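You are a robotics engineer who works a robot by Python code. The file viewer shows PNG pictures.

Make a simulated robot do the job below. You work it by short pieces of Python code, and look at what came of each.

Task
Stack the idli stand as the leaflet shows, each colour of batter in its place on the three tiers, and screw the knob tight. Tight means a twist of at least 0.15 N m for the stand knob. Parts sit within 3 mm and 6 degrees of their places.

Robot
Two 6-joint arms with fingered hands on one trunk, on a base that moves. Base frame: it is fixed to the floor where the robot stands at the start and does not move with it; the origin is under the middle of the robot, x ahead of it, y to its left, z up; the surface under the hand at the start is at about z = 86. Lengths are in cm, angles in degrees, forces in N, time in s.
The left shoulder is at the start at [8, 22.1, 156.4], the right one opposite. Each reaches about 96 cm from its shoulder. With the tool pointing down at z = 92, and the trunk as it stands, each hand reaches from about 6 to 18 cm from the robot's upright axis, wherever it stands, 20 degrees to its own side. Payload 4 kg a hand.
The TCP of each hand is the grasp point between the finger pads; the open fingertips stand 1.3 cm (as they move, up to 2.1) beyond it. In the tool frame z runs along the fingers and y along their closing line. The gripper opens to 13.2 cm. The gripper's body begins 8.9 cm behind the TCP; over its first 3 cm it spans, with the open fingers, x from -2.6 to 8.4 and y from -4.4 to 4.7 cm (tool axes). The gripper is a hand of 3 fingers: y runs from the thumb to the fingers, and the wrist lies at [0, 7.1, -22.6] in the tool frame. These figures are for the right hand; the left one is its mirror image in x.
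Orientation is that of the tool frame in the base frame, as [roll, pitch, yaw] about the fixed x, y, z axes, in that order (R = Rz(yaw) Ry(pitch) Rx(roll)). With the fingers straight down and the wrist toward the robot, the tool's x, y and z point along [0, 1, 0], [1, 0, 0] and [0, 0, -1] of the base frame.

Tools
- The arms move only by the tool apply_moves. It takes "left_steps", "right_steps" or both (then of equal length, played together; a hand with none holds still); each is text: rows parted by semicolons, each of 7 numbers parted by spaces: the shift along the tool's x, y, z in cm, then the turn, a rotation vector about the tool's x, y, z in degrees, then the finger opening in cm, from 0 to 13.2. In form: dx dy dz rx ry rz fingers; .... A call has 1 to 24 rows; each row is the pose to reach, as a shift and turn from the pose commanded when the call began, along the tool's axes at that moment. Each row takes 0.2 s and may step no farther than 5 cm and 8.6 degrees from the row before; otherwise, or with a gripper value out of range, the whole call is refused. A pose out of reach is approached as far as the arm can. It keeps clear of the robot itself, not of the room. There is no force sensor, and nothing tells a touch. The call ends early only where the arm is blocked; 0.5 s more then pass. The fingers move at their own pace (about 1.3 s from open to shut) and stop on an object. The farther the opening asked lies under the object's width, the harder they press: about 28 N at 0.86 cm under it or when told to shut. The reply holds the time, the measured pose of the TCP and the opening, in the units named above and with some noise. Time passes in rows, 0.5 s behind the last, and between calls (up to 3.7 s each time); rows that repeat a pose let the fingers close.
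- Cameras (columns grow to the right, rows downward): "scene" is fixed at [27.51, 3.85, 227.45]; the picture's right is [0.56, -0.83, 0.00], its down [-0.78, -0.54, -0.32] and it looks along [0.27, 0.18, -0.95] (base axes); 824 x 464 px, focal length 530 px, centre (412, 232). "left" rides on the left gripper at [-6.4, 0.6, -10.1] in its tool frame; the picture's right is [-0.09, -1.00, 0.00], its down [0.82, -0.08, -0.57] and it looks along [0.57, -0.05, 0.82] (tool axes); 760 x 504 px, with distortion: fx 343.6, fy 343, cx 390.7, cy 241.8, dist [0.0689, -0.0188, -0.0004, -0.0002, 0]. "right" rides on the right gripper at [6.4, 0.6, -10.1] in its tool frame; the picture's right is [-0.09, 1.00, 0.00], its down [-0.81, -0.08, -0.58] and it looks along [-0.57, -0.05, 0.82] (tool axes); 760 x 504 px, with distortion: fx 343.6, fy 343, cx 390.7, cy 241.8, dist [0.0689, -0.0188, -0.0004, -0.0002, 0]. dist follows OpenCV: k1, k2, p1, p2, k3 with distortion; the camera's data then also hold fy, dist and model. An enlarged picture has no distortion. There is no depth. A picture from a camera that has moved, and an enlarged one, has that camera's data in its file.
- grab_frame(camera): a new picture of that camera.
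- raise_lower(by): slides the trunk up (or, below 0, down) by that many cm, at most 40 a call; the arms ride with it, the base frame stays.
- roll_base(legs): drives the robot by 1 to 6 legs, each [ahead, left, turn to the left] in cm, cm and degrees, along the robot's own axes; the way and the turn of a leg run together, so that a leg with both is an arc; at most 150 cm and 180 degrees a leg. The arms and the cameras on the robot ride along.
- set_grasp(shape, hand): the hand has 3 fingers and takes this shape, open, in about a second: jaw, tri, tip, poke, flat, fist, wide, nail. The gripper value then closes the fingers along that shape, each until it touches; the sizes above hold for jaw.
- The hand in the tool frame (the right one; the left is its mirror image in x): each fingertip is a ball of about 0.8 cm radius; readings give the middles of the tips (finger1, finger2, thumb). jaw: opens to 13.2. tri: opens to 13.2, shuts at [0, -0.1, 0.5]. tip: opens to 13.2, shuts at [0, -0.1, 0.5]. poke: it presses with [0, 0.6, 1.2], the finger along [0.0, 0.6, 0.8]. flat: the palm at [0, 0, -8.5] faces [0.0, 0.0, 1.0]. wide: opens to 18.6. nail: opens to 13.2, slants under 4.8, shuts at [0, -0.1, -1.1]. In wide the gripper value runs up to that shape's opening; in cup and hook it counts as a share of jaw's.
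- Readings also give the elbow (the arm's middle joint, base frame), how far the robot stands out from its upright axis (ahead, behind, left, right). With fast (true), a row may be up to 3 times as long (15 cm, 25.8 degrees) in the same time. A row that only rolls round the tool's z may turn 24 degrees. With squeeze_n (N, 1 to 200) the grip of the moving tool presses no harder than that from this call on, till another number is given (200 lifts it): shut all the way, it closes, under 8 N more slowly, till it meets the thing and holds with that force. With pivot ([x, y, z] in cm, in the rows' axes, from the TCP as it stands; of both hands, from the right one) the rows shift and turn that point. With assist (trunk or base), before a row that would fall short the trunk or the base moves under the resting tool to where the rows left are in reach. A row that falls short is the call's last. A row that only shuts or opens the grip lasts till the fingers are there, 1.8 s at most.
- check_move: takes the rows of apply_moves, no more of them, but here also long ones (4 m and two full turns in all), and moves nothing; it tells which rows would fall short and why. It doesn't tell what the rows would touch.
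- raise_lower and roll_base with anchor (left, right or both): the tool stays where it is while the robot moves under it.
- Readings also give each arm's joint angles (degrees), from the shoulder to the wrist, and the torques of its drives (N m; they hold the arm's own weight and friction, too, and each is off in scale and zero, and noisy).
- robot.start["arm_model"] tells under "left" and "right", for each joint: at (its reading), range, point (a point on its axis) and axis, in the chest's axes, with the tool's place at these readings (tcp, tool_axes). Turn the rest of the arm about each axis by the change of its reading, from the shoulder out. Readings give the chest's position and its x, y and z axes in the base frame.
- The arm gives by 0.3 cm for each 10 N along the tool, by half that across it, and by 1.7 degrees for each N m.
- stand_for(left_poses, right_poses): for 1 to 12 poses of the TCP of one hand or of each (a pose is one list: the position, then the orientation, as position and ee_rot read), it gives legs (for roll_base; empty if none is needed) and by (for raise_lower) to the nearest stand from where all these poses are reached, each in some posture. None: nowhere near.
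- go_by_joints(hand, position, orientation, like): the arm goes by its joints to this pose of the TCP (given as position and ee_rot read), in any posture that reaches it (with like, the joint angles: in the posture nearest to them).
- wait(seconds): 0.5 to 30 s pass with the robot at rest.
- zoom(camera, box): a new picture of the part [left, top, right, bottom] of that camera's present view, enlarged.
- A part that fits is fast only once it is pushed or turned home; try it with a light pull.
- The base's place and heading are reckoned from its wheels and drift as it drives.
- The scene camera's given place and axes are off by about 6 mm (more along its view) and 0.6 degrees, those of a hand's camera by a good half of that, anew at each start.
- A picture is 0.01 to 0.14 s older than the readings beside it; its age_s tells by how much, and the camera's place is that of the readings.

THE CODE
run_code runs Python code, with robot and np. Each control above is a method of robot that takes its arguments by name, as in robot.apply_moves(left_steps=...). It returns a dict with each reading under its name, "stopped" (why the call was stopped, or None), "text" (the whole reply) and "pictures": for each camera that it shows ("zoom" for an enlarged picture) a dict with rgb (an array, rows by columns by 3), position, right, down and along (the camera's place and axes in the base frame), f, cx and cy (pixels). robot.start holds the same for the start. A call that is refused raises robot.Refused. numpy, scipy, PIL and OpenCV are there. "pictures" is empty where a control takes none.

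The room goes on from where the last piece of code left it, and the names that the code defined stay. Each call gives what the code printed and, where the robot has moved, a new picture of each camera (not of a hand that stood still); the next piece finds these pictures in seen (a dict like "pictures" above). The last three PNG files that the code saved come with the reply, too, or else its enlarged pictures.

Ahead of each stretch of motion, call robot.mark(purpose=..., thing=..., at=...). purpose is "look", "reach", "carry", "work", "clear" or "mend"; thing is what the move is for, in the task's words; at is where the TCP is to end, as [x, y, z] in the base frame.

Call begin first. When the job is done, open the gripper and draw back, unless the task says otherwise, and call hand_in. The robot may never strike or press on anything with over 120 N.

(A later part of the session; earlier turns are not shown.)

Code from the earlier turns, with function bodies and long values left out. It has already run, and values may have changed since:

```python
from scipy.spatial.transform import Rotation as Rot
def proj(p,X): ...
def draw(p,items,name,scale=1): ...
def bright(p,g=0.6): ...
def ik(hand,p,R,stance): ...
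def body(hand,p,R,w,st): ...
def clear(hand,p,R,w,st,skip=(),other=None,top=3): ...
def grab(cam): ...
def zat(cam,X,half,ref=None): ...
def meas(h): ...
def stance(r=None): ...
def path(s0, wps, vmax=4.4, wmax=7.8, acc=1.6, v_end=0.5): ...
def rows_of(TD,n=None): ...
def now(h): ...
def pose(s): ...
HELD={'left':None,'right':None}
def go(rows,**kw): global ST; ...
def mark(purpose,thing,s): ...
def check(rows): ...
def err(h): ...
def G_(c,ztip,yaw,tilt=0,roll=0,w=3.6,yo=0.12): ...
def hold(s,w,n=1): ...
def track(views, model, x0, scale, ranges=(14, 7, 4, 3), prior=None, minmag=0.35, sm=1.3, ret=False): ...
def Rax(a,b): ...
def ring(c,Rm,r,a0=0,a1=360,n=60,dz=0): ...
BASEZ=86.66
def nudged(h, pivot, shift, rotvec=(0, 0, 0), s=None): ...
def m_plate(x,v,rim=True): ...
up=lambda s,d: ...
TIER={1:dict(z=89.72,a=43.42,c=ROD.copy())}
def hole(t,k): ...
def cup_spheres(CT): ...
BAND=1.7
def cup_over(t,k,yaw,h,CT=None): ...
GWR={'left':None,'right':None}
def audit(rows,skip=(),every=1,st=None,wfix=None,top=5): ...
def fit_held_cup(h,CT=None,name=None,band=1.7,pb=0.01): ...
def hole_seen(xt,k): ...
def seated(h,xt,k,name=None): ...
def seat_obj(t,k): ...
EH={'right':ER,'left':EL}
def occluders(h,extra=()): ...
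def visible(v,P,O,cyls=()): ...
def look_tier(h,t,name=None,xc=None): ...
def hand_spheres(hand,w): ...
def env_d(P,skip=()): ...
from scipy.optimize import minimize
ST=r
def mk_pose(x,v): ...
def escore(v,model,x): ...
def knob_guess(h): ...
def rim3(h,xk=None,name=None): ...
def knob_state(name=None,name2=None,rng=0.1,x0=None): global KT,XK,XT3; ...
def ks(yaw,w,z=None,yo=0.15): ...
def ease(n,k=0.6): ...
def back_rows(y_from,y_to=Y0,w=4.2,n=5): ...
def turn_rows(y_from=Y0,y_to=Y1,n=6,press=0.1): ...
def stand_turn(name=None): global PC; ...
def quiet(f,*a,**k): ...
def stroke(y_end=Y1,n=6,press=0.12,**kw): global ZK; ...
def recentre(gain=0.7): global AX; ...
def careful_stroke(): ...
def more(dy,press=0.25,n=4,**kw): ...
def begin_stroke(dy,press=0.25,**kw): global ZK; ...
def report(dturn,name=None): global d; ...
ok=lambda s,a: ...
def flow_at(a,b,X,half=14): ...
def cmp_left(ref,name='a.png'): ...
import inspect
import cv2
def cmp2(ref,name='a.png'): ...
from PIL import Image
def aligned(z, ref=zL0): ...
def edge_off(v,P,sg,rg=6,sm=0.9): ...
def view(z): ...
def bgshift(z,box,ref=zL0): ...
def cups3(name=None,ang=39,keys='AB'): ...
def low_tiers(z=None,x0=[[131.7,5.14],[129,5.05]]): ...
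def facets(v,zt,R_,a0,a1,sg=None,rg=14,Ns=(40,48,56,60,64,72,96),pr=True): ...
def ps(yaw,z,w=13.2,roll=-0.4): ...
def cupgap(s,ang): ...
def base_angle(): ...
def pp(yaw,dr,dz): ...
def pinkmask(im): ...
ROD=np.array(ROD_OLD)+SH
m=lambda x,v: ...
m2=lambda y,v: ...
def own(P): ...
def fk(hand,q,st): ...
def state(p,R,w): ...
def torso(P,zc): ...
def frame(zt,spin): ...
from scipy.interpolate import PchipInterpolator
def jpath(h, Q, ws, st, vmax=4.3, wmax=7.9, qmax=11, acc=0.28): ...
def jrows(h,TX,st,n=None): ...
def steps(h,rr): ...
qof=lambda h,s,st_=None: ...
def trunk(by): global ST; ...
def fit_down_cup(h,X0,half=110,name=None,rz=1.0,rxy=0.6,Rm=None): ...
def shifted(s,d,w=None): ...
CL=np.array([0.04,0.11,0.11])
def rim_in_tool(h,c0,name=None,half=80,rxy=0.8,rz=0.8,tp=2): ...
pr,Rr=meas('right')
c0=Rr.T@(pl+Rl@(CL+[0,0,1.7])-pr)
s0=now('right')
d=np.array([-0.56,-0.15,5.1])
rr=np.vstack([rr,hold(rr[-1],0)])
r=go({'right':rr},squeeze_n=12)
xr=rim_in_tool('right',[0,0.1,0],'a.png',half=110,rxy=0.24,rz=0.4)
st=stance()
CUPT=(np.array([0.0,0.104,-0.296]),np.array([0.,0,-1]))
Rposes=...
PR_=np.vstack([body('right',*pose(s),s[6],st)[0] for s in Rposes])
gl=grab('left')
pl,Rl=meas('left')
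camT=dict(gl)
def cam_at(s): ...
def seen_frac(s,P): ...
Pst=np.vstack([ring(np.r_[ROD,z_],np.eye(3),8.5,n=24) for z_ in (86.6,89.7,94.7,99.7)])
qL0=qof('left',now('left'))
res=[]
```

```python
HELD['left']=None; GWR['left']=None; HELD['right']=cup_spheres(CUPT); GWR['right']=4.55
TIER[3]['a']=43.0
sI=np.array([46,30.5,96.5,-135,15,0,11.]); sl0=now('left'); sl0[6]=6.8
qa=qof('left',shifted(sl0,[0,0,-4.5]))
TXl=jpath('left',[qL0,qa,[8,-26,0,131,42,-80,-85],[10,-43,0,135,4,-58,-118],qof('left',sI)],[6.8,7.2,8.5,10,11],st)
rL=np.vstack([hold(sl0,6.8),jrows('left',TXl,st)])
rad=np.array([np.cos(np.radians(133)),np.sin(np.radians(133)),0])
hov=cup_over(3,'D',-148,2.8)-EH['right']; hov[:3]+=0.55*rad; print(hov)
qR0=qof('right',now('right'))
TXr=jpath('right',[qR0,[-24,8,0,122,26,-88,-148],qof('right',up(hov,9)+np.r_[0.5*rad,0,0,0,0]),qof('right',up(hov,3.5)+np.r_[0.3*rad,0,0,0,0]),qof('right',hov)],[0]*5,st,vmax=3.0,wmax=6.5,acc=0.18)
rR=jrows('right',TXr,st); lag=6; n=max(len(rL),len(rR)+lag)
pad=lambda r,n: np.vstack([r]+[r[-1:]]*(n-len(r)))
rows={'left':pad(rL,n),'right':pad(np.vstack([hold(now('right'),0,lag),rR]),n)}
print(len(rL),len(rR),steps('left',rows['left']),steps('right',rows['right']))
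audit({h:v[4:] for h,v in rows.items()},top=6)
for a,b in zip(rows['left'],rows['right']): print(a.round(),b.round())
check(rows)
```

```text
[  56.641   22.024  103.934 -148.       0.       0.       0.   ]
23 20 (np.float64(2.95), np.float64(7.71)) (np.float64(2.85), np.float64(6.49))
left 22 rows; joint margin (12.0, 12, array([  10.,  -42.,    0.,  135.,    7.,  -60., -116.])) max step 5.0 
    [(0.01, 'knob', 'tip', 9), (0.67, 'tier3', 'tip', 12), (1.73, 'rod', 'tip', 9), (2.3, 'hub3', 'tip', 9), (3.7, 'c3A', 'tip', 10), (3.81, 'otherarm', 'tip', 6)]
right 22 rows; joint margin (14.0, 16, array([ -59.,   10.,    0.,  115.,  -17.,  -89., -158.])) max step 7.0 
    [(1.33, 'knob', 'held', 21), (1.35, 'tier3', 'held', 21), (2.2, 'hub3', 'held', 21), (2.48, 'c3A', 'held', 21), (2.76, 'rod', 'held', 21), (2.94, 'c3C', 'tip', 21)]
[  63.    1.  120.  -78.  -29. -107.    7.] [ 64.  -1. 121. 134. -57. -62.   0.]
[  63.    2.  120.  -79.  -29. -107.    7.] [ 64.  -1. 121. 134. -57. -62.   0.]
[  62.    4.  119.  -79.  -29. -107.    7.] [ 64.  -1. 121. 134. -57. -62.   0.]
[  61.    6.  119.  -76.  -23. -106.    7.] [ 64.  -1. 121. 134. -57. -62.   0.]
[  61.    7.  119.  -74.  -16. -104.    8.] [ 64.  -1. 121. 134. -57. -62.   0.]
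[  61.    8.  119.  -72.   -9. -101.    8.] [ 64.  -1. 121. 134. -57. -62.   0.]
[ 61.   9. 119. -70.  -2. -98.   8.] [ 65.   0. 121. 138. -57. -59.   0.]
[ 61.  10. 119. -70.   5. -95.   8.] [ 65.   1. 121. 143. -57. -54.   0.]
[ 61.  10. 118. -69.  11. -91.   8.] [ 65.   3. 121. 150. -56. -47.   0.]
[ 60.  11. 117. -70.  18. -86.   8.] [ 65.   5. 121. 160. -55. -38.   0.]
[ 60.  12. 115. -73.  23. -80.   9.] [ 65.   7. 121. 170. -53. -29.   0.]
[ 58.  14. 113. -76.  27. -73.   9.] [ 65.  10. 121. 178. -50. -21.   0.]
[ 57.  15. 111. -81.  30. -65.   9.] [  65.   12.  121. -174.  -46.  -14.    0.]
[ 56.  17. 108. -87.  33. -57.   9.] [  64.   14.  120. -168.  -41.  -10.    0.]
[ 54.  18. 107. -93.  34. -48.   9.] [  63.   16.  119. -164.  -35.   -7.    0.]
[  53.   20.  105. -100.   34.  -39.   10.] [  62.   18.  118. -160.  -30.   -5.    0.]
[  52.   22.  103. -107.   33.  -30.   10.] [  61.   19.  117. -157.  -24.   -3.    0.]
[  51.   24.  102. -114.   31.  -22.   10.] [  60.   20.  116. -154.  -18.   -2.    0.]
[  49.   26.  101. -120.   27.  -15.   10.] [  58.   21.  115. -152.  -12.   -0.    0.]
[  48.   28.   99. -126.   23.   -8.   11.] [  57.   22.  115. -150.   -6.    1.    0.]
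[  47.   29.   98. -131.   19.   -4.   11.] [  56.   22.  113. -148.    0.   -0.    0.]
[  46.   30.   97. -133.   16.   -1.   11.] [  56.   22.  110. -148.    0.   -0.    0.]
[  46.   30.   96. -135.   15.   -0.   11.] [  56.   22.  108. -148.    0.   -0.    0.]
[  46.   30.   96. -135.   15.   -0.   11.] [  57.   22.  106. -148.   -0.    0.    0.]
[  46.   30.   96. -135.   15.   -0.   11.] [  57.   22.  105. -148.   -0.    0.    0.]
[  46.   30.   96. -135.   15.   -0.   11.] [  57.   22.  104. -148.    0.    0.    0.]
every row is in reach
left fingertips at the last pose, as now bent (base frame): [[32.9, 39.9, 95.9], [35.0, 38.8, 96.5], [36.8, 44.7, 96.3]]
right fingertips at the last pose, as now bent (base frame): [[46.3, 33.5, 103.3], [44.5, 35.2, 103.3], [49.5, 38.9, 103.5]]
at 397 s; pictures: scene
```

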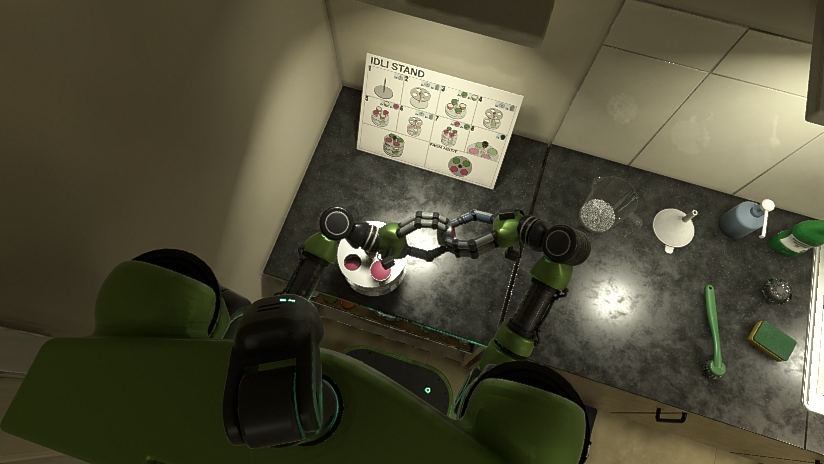

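```python
qI=qof('left',sI)
def evalp(x,pr=False):
    Q=np.array([qa,np.insert(x[:6],2,0),np.insert(x[6:],2,0),qI]); s=np.r_[0,np.cumsum(np.linalg.norm(np.diff(Q,axis=0),axis=1))]; X=PchipInterpolator(s,Q)(np.linspace(0,s[-1],22)); pen=0; mn=99; mg=99; prev=None; Ln=0
    for i,q in enumerate(X):
        p,R=fk('left',q,st); P,lab,o=body('left',p,R,9.0,st); dd=env_d(P,skip=('jug','leaflet','sp1','sp2','sp3','c1A','c1B','c1C','c1D','c2A','c2B','c2C','c2D'))
        c=min(v.min()+(1.5 if k=='wallL' else 0) for k,v in dd.items()); mn=min(mn,c); mg=min(mg,o['margin']); pen+=max(0,6-c)**2+0.2*max(0,10-o['margin'])**2+0.1*max(0,q[0]-10)**2
        if prev is not None: Ln+=np.linalg.norm(p-prev[0])+0.3*np.degrees(Rot.from_matrix(prev[1].T@R).magnitude())
        prev=(p,R)
    if pr: print(round(mn,1),round(mg,1),round(Ln,1))
    return Ln+0.1*s[-1]+3*pen
x0=np.array([3,-36,135,55,-85,-85, 6,-50,135,15,-62,-118.])
o_=minimize(evalp,x0,method='Powell',options=dict(maxfev=900,xtol=0.5,ftol=1e-3)); print(o_.x.round()); evalp(o_.x,True); xo=o_.x
TXl=jpath('left',[qL0,qa,np.insert(xo[:6],2,0),np.insert(xo[6:],2,0),qI],[6.8,7.2,8.5,9.5,11],st)
rL=np.vstack([hold(sl0,6.8),jrows('left',TXl,st)]); lag=7; n=max(len(rL),len(rR)+lag)
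rows={'left':pad(rL,n),'right':pad(np.vstack([hold(now('right'),0,lag),rR]),n)}
print(len(rL),len(rR),steps('left',rows['left']),steps('right',rows['right']))
audit({h:v[4:] for h,v in rows.items()},top=4); print(rows['left'].round()); check(rows)
```

```text
[   1.  -40.  131.   34.  -84.  -78.    6.  -51.  136.    5.  -62. -107.]
5.9 11.3 84.4
22 20 (np.float64(3.98), np.float64(7.7)) (np.float64(2.85), np.float64(6.49))
left 23 rows; joint margin (11.3, 10, array([   6.,  -51.,    0.,  136.,    5.,  -62., -106.])) max step 7.0 
    [(5.9, 'c3C', 'finger', 2), (5.96, 'tier3', 'tip', 6), (6.17, 'knob', 'band', 0), (6.56, 'tier2', 'tip', 10)]
right 23 rows; joint margin (14.0, 17, array([ -59.,   10.,    0.,  115.,  -17.,  -89., -158.])) max step 7.0 
    [(1.33, 'knob', 'held', 22), (1.35, 'tier3', 'held', 22), (2.2, 'hub3', 'held', 22), (2.48, 'c3A', 'held', 22)]
[[  63.    1.  120.  -78.  -29. -107.    7.]
 [  63.    2.  120.  -79.  -29. -107.    7.]
 [  62.    4.  120.  -78.  -29. -107.    7.]
 [  59.    5.  118.  -78.  -26. -105.    7.]
 [  56.    5.  115.  -76.  -21.  -99.    8.]
 [  53.    6.  113.  -74.  -16.  -93.    8.]
 [  51.    7.  112.  -73.  -11.  -87.    8.]
 [  49.    8.  110.  -74.   -6.  -81.    8.]
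 [  47.    9.  108.  -75.   -2.  -75.    8.]
 [  46.   11.  107.  -78.    3.  -69.    9.]
 [  45.   12.  105.  -81.    8.  -64.    9.]
 [  44.   14.  104.  -84.   12.  -58.    9.]
 [  43.   16.  103.  -88.   17.  -52.    9.]
 [  43.   17.  102.  -93.   20.  -45.    9.]
 [  44.   19.  101.  -99.   23.  -38.    9.]
 [  44.   21.  101. -105.   24.  -31.   10.]
 [  44.   23.  100. -112.   24.  -24.   10.]
 [  45.   25.   99. -119.   23.  -16.   10.]
 [  45.   27.   98. -125.   21.  -10.   10.]
 [  45.   29.   97. -130.   18.   -5.   11.]
 [  46.   30.   97. -133.   16.   -2.   11.]
 [  46.   30.   96. -135.   15.   -0.   11.]
 [  46.   30.   96. -135.   15.   -0.   11.]
 [  46.   30.   96. -135.   15.   -0.   11.]
 [  46.   30.   96. -135.   15.   -0.   11.]
 [  46.   30.   96. -135.   15.   -0.   11.]
 [  46.   30.   96. -135.   15.   -0.   11.]]
every row is in reach
left fingertips at the last pose, as now bent (base frame): [[32.9, 39.9, 95.9], [35.0, 38.8, 96.5], [36.8, 44.7, 96.3]]
right fingertips at the last pose, as now bent (base frame): [[46.3, 33.5, 103.3], [44.5, 35.2, 103.3], [49.5, 38.9, 103.5]]
at 397 s; pictures: scene
```

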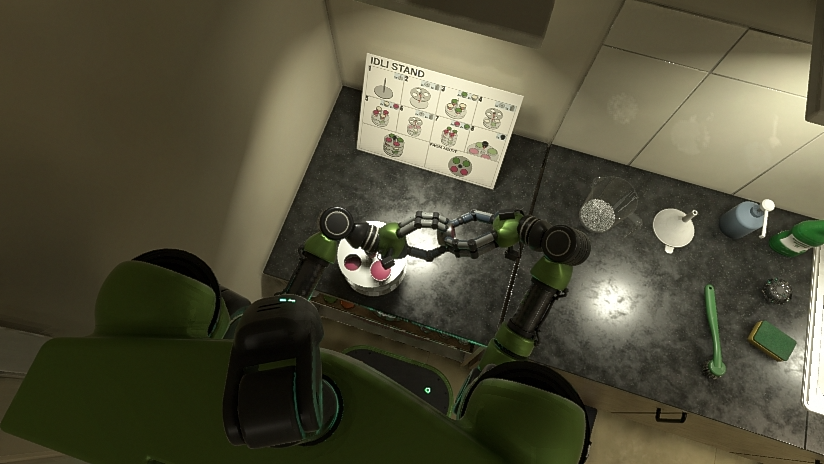

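```python
lag=5; n=max(len(rL),len(rR)+lag); rows={'left':pad(rL,n),'right':pad(np.vstack([hold(now('right'),0,lag),rR]),n)}
gap=[]
for a,b in zip(rows['left'],rows['right']):
    p,R=pose(b); Hs=HELD['right'][:,:3]@R.T+p; P=body('left',*pose(a),a[6],st)[0]; Pr=body('right',p,R,4.6,st)[0]
    gap.append(((np.linalg.norm(Hs[:,None]-P[None,:,:3],axis=2)-0.3-P[None,:,3]).min(),(np.linalg.norm(Pr[:,None,:3]-P[None,:,:3],axis=2)-Pr[:,None,3]-P[None,:,3]).min()))
print(np.round(gap,1).T); assert np.array(gap)[3:].min()>2.5 and np.array(gap).min()>0.5
mark('mend','pink batter cup',rows['right'][-1]); r=go(rows); assert r['stopped'] is None
XC=fit_held_cup('right',name='a.png'); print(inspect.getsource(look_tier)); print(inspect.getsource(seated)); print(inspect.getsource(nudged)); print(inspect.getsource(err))
```

```text
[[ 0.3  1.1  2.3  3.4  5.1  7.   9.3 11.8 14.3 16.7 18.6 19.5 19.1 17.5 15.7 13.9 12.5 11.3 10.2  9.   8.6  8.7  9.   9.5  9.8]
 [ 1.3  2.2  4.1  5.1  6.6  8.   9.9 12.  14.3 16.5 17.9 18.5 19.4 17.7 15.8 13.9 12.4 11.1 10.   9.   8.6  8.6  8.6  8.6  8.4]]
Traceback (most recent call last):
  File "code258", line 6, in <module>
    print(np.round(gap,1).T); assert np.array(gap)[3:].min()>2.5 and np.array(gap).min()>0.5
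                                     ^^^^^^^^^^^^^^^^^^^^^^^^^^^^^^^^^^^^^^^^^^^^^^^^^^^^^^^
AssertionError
at 397 s; pictures: none, as the robot has not moved
```

```python
mark('mend','pink batter cup',rows['right'][-1]); r=go(rows); assert r['stopped'] is None
XC=fit_held_cup('right',name='a.png')
```

```text
left t 405.5 at [45.79  30.266 96.634] [-134.923   15.16    -0.162] err [-0.21  -0.234  0.134] [-0.224 -0.003  0.035] grip 11.1 [[-1.2, 6.2, 0.6], [1.28, 6.36, 0.64], [0.0, -6.39, 0.43]] chest 155.66
right t 405.5 at [ 56.038  21.404 103.713] [-148.117    0.159    0.056] err [-0.603 -0.62  -0.221] [-0.105 -0.132 -0.117] grip 4.53 [[1.2, 3.11, 0.45], [-1.22, 3.0, 0.53], [-0.07, -3.06, 0.39]] chest 155.66
held cup [ 56.023  21.403 104.     -0.095  -0.022   1.668] rms 0.28 149 in tool (array([-0.006,  0.013, -0.287]), array([ 0.001, -0.002, -1.   ]))
at 405 s; pictures: scene, right, left, a.png
```

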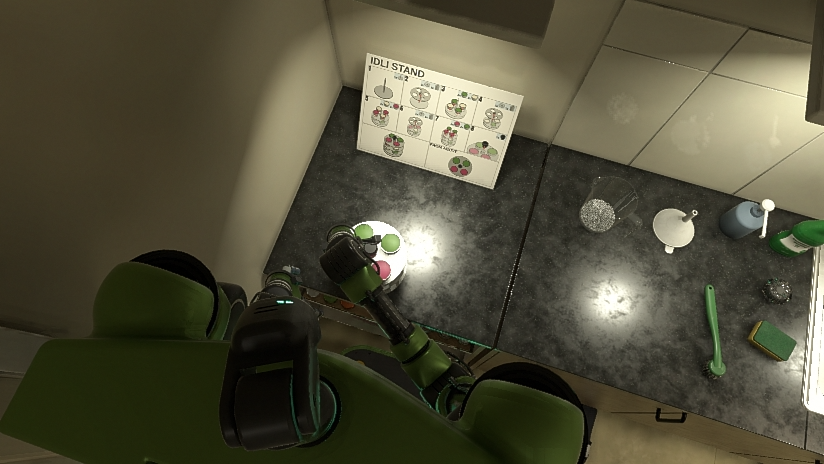

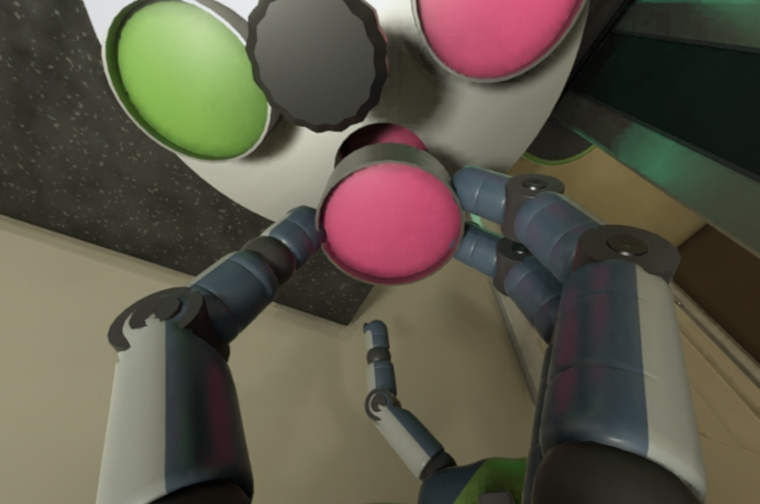

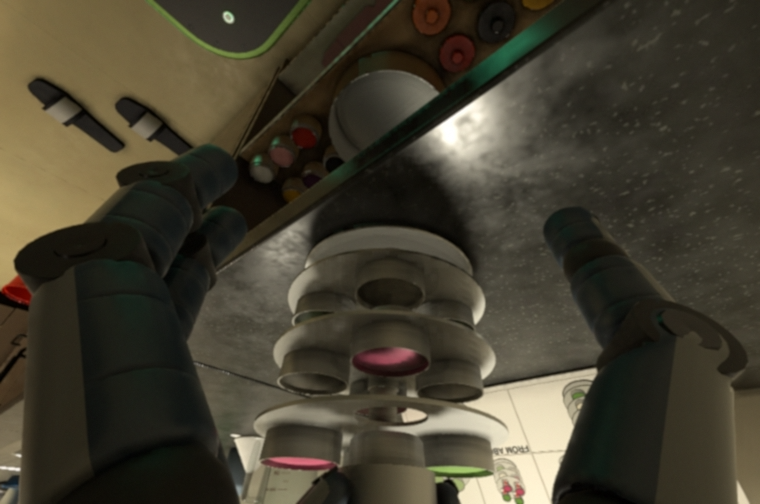

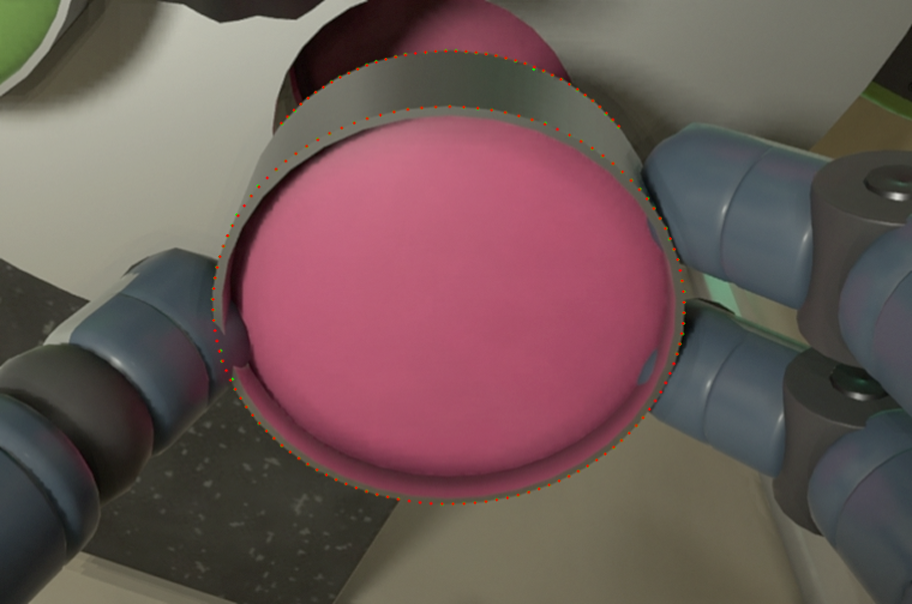

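```python
TIER[3]['x']=np.array([59.95,17.39,99.6,0.03,-0.19,43.0])
def look_D(name):
    v=grab('right'); O=occluders('right'); x0=TIER[3]['x']
    cyls=[(hole(3,k),2.8,99.6,101.4) for k in 'ABC']+[(ROD,1.3,99.6,103.3),(ROD,1.95,103.0,105.2),(XC[:3],2.75,XC[2]-1.75,XC[2]),(XC[:3],2.15,XC[2]-3.3,XC[2]-1.7)]
    Wt=[visible(v,P,O,cyls)*1.0 for P,_,w in m_plate(x0,v)]
    def m(x,v): return [(P,s,w) for (P,s,_),w in zip(m_plate(x,v),Wt)]
    x,info=track([v],m,x0,[.1,.1,.1,1,1,1],ranges=(9,5,3,2),minmag=1,sm=0.9,prior=[.3,.3,.3,.15,.15,.6])
    draw(bright(v,0.8),[(proj(v,P)[w>0],(255,0,0)) for P,_,w in m(x,v)],name,1.6); print('tier',x,'sd',info['sd'].round(3)); return x
XT=look_D('a.png'); bb=XC[:3]-BAND*Rax(XC[3],XC[4])[:,2]; print('hole - band bottom',hole_seen(XT,'D')-bb)
vs=zat('left',[59.9,17.4,95.5],135); Image.fromarray(cv2.resize(np.rot90(bright(vs,0.55)['rgb'],2),None,fx=2,fy=2,interpolation=cv2.INTER_CUBIC)).save('b.png')
```

```text
tier [60.037 17.35  99.585  0.007 -0.195 42.543] sd [0.017 0.02  0.019 0.153 0.146 0.313]
hole - band bottom [ 0.433 -0.148 -2.727]
at 405 s; pictures: a.png, b.png
```

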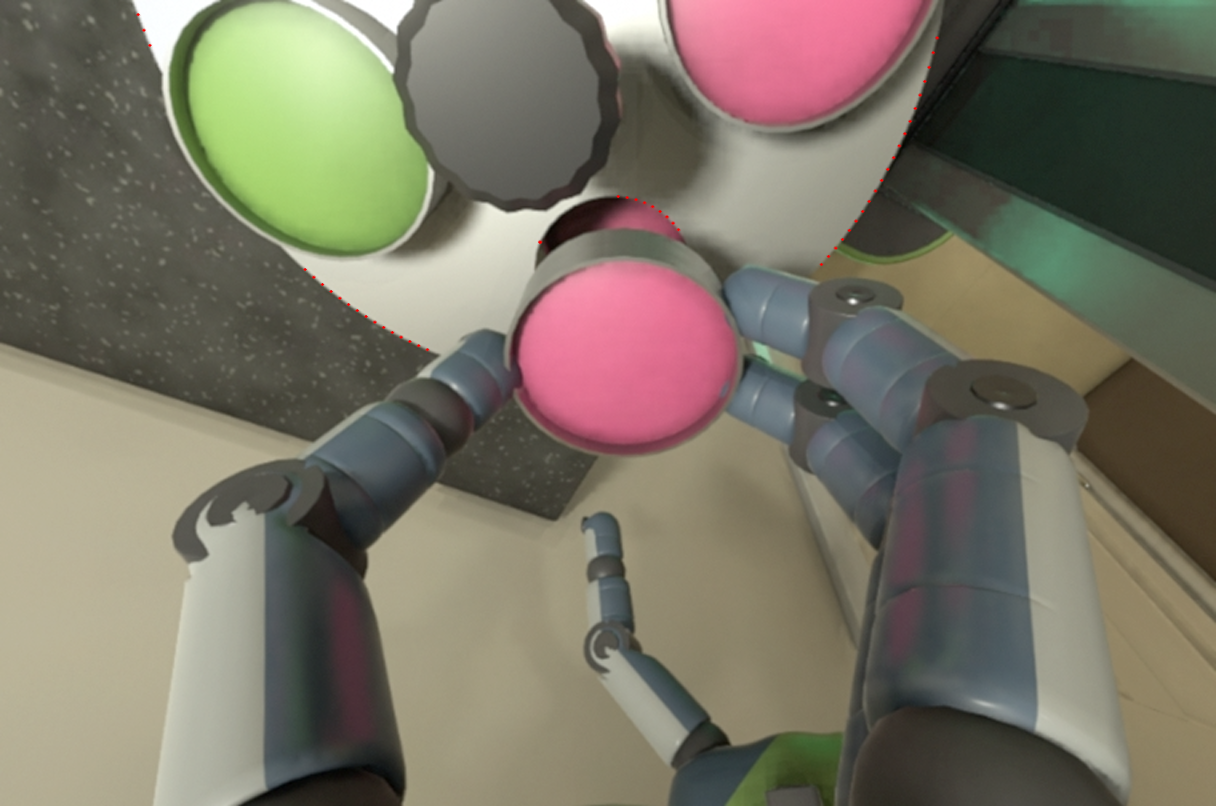

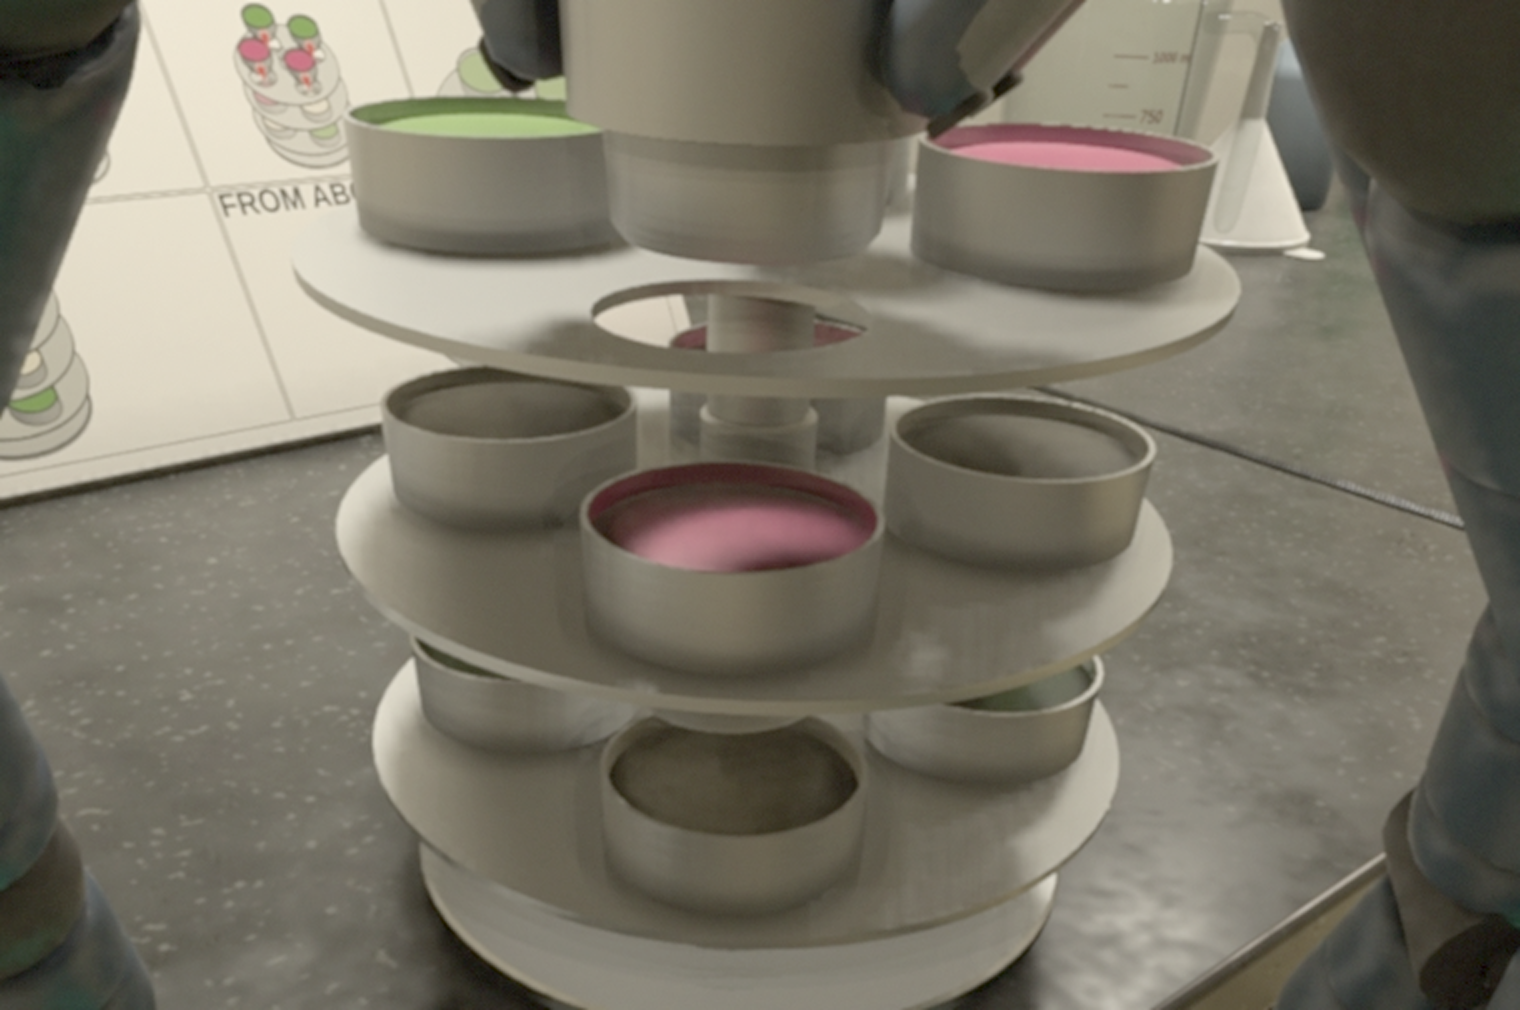

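```python
pr,Rr=meas('right'); its=[]
vz=zat('left',pr+Rr@[0,0,1.2],48)
cols={1.3:(255,0,0),1.6:(0,255,0),1.9:(0,0,255)}
for z_,c in cols.items():
    its.append((proj(vz,np.array([pr+Rr@[-1.2,y,z_] for y in np.arange(2.0,3.9,0.15)])),c)); its.append((proj(vz,np.array([pr+Rr@[0,y,z_] for y in -np.arange(2.2,4.0,0.15)])),c))
its.append((proj(vz,ring(bb,np.eye(3),2.646,30,230,50)),(255,255,0)))
im=draw(bright(vz,0.5),its,None,2); Image.fromarray(np.ascontiguousarray(np.rot90(im,2))).save('a.png')
```

```text
at 405 s; pictures: a.png
```

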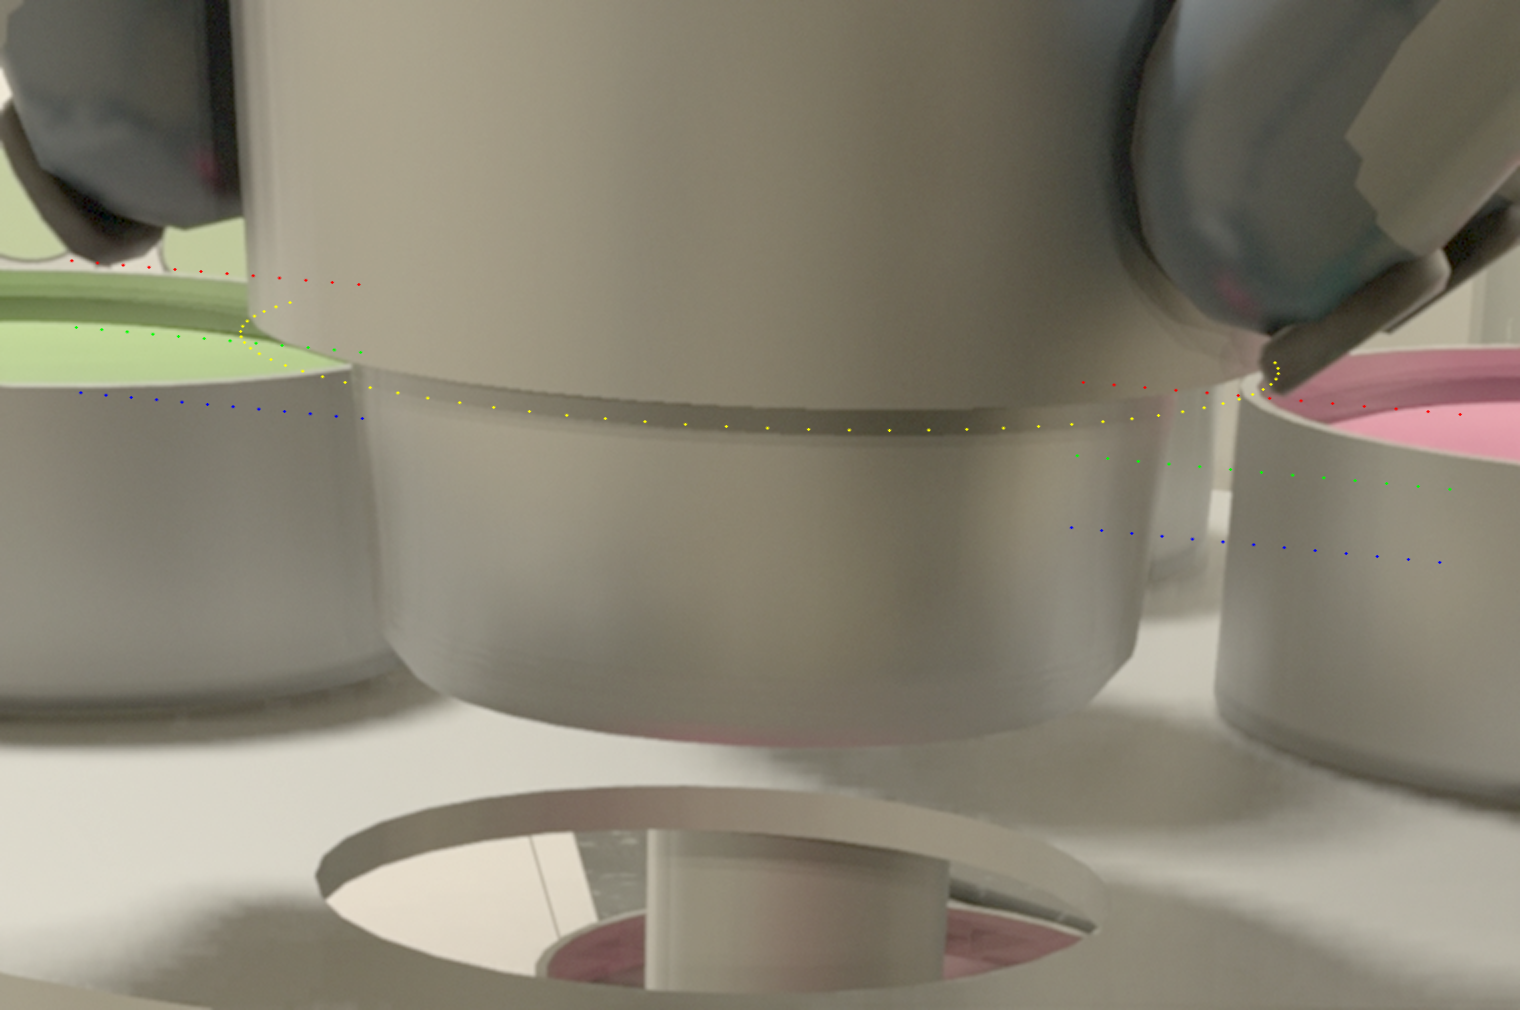

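```python
s0=now('right'); dxy=np.array([0.45,-0.13,0])
rr=np.array([s0+np.r_[dxy*g_+[0,0,dz],0,0,0,0] for g_,dz in ((0.7,-0.2),(1,-0.6),(1,-1.2),(1,-1.8),(1,-2.3),(1,-2.62))]); rr=np.vstack([rr,hold(rr[-1],6.0)])
mark('mend','pink batter cup',rr[-1]); r=go({'right':rr}); HELD['right']=None; GWR['right']=None; seat_obj(3,'D')
XC[:3]+=[0.45,-0.13,-2.7]; XT=look_D('a.png'); x=seated('right',XT,'D','c.png')
vs=zat('left',[59.9,17.4,95.5],135); Image.fromarray(cv2.resize(np.rot90(bright(vs,0.55)['rgb'],2),None,fx=2,fy=2,interpolation=cv2.INTER_CUBIC)).save('b.png')
```

```text
right t 407.8 at [ 56.686  21.553 101.308] [-148.029    0.214    0.132] err [-0.405 -0.341 -0.006] [-0.112 -0.225 -0.029] grip 5.95 [[1.18, 3.7, 0.49], [-1.26, 3.69, 0.54], [-0.07, -3.83, 0.33]] chest 155.6
tier [60.092 17.496 99.675  0.037 -0.194 43.   ] sd [0.021 0.028 0.015 0.151 0.15  0.6  ]
cup - seat [ 0.027 -0.028  0.17 ] tilt [ 2.754 -3.945] rms 0.7 83
at 408 s; pictures: scene, right, a.png, c.png, b.png
```

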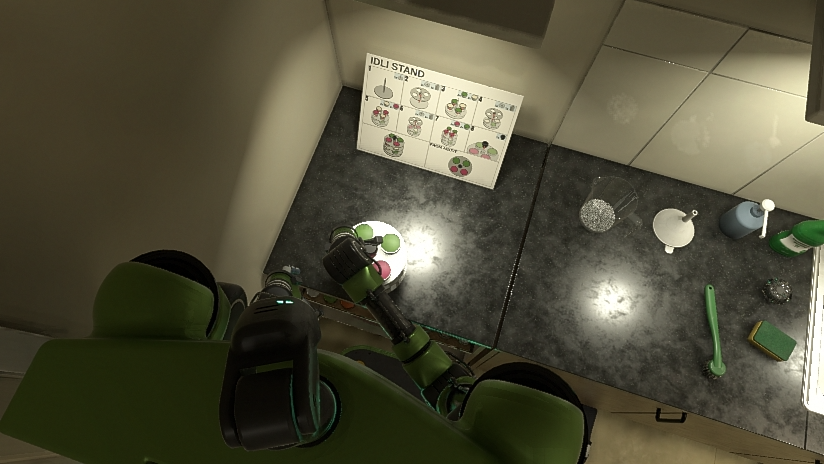

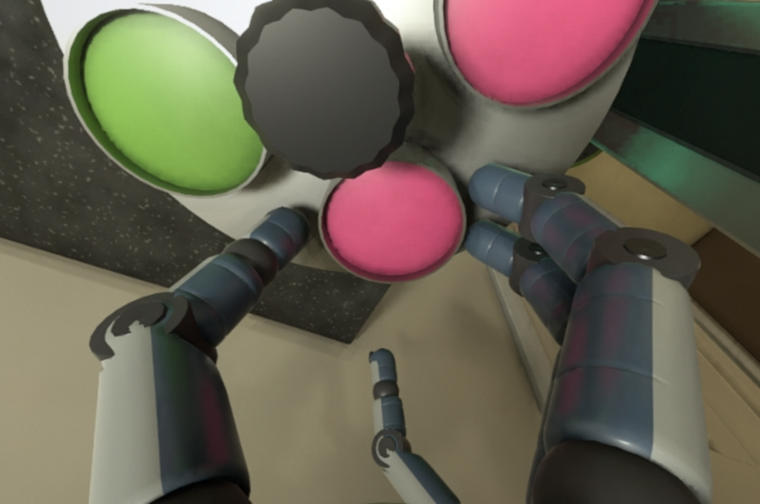

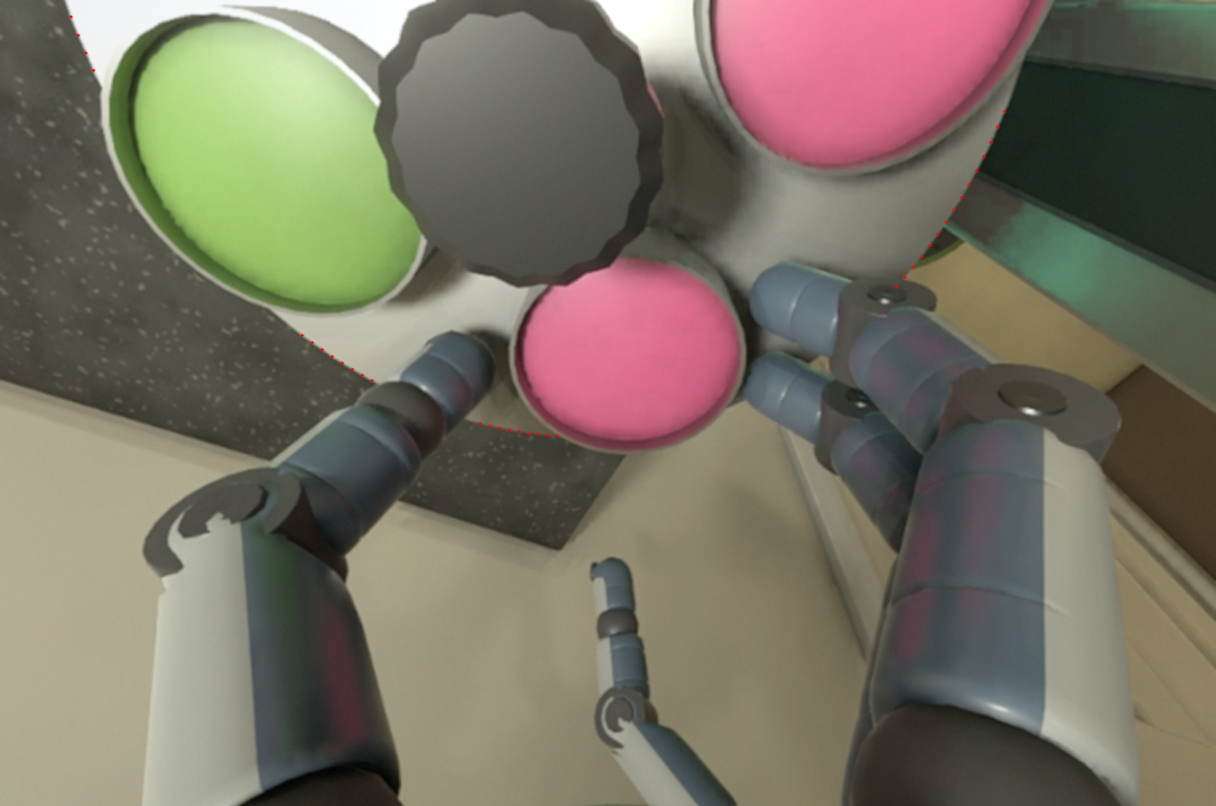

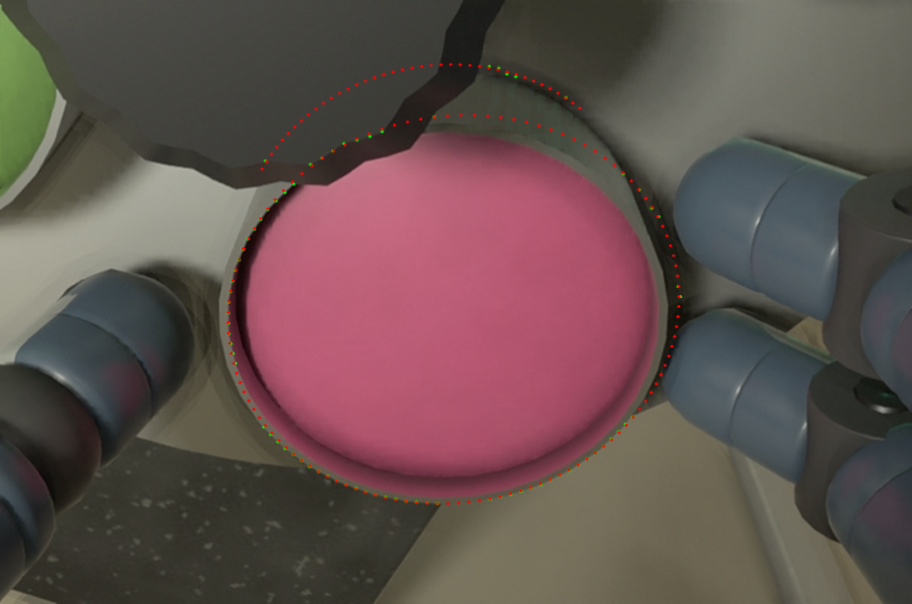

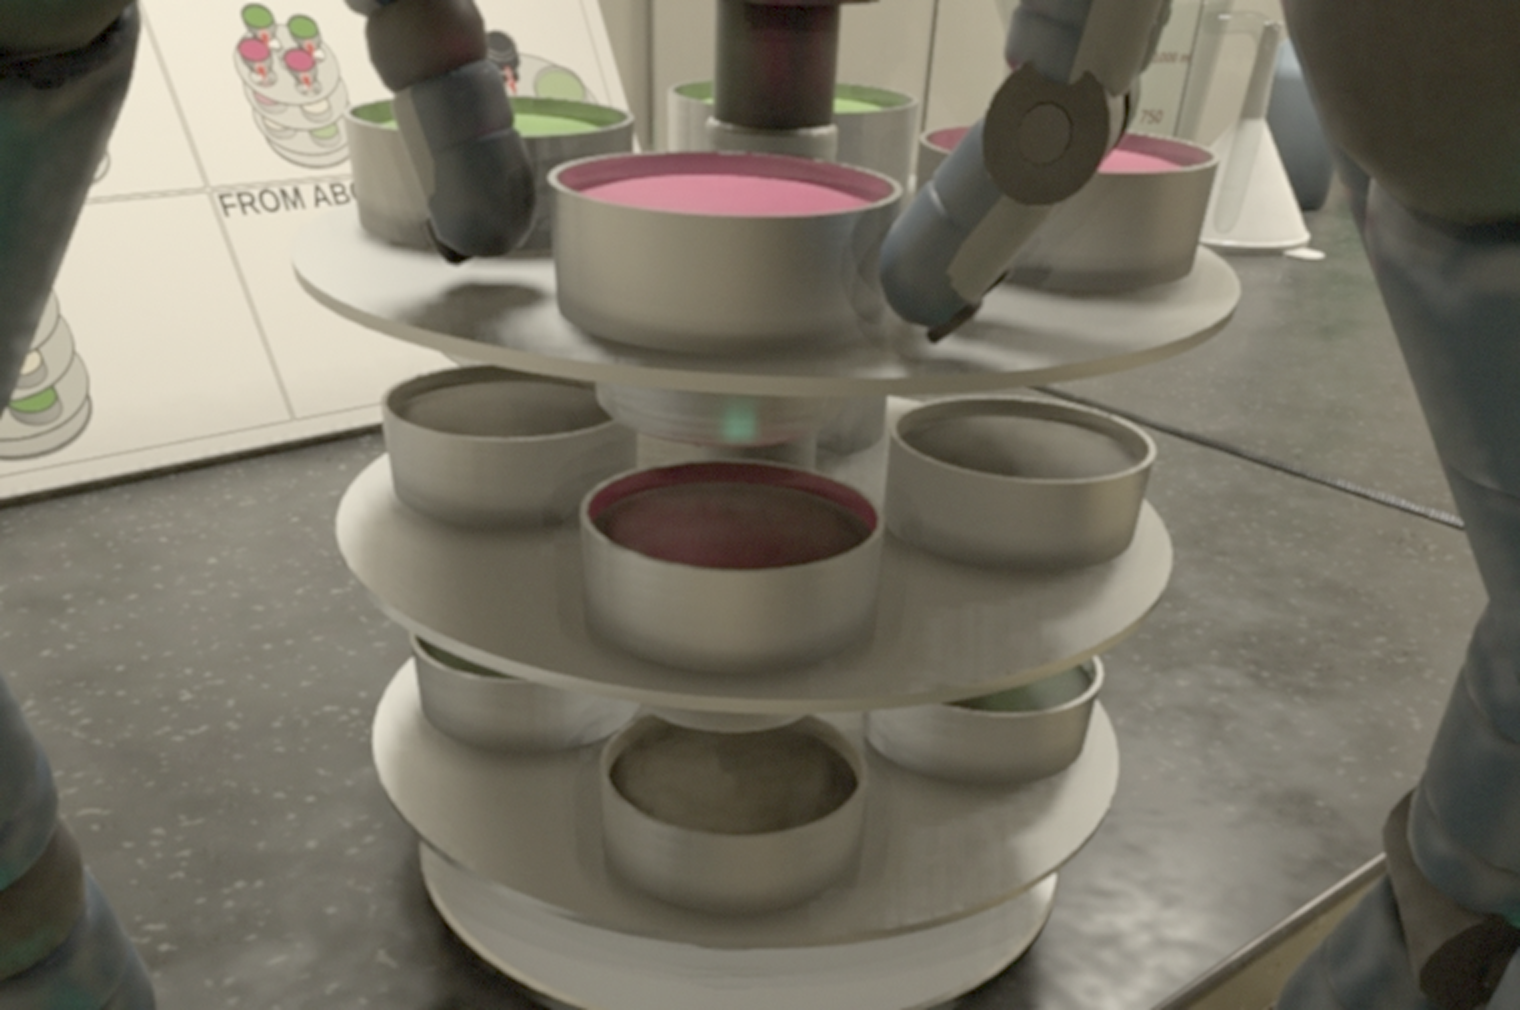

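```python
VS0=None
def side_angles(name=None):
    # angles from the left camera: base and tier-1 facets, and each tier's near cup by its two silhouettes against the rod
    z=zat('left',[54.6,22.6,87.3],62); its=[]; out={}
    q,o=facets(z,BASEZ,7.89,112,160,None,rg=12,Ns=(64,),pr=False); out['base']=(o[0][2],o[0][1]); its.append((q[::4],(255,0,0)))
    if name: draw(bright(z,0.55),its,name,1.5)
    v=zat('left',[59.9,17.4,95.5],135); its=[]
    for t in (1,2,3):
        zt=TIER[t]['z']
        m=lambda x,v:[(ring([x[0],x[1],x[2]],np.eye(3),8.69,a0,a1,40),0,1) for a0,a1 in ((55,100),(170,212))]
        xp,info=track([v],m,[*ROD,zt-0.1],[.1,.1,.1],ranges=(8,4,2),minmag=0.6,sm=0.9,prior=[.2,.2,.2])
        m=lambda x,v:[(ring([x[0],x[1],x[2]],np.eye(3),2.537,n=100),-1,1)]
        xc_,info=track([v],m,SIDE[t],[.1,.1,.1],ranges=(9,5,3,2),minmag=0.8,sm=0.9,prior=[.3,.3,.1]); SIDE[t]=xc_
        its.append((proj(v,m(xc_,v)[0][0])[::2],(255,0,0))); dd=xc_[:2]-ROD; out[t]=round(float(np.degrees(np.arctan2(dd[1],dd[0]))-90),2)
    if name: Image.fromarray(np.ascontiguousarray(np.rot90(draw(bright(v,0.55),its,None,1.6),2))).save('s_'+name)
    print(out); return out
SIDE={t:np.r_[ROD+5.295*np.array([np.cos(np.radians(a)),np.sin(np.radians(a))]),TIER[t]['z']+1.7] for t,a in ((1,135.2),(2,132.6),(3,132.8))}
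A0=side_angles('a.png')
p,R=meas('right'); s0=now('right'); off=np.array([3.47,-4.0]); AX=s0[:2]+off; ZK=s0[2]+3.34
YS=-147
rr=rows_of(path(s0,[(up(hold(s0,6.0)[0],ZK-s0[2]),1.6,1.2),(ks(YS,4.8,ZK),2.0,0)])); audit({'right':rr},skip=('tier3','tier2','c3D','table'))
print(rr.round(2),qof('right',rr[-1]).round()); print([qof('right',ks(y,0,ZK)).round() for y in (-147,-180,-215)])
```

```text
{'base': (np.float64(2.3), np.float64(0.017)), 1: 45.78, 2: 43.64, 3: 40.33}
right 5 rows; joint margin (8.7, 4, array([ -50.,    3.,    0.,  108.,  -11.,  -74., -163.])) max step 3.0 
    [(0.01, 'knob', 'tip', 4), (1.3, 'c3A', 'tip', 0), (1.58, 'rod', 'tip', 4), (1.97, 'c3C', 'tip', 0), (3.73, 'hub3', 'tip', 0)]
[[  57.09   21.89  102.66 -148.      0.      0.      6.  ]
 [  57.24   21.74  104.25 -147.96    0.      0.      5.95]
 [  58.46   20.4   104.65 -147.62    0.      0.      5.54]
 [  59.81   18.93  104.65 -147.24    0.      0.      5.09]
 [  60.69   17.98  104.65 -147.      0.      0.      4.8 ]] [ -50.    3.    0.  108.  -11.  -74. -163.]
[array([ -50.,    3.,    0.,  108.,  -11.,  -74., -163.]), array([ -54.,    7.,    0.,  104.,  -31.,  -86., -130.]), array([ -56.,   13.,    0.,   97.,  -41., -106., -102.])]
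at 408 s; pictures: a.png, s_a.png
```

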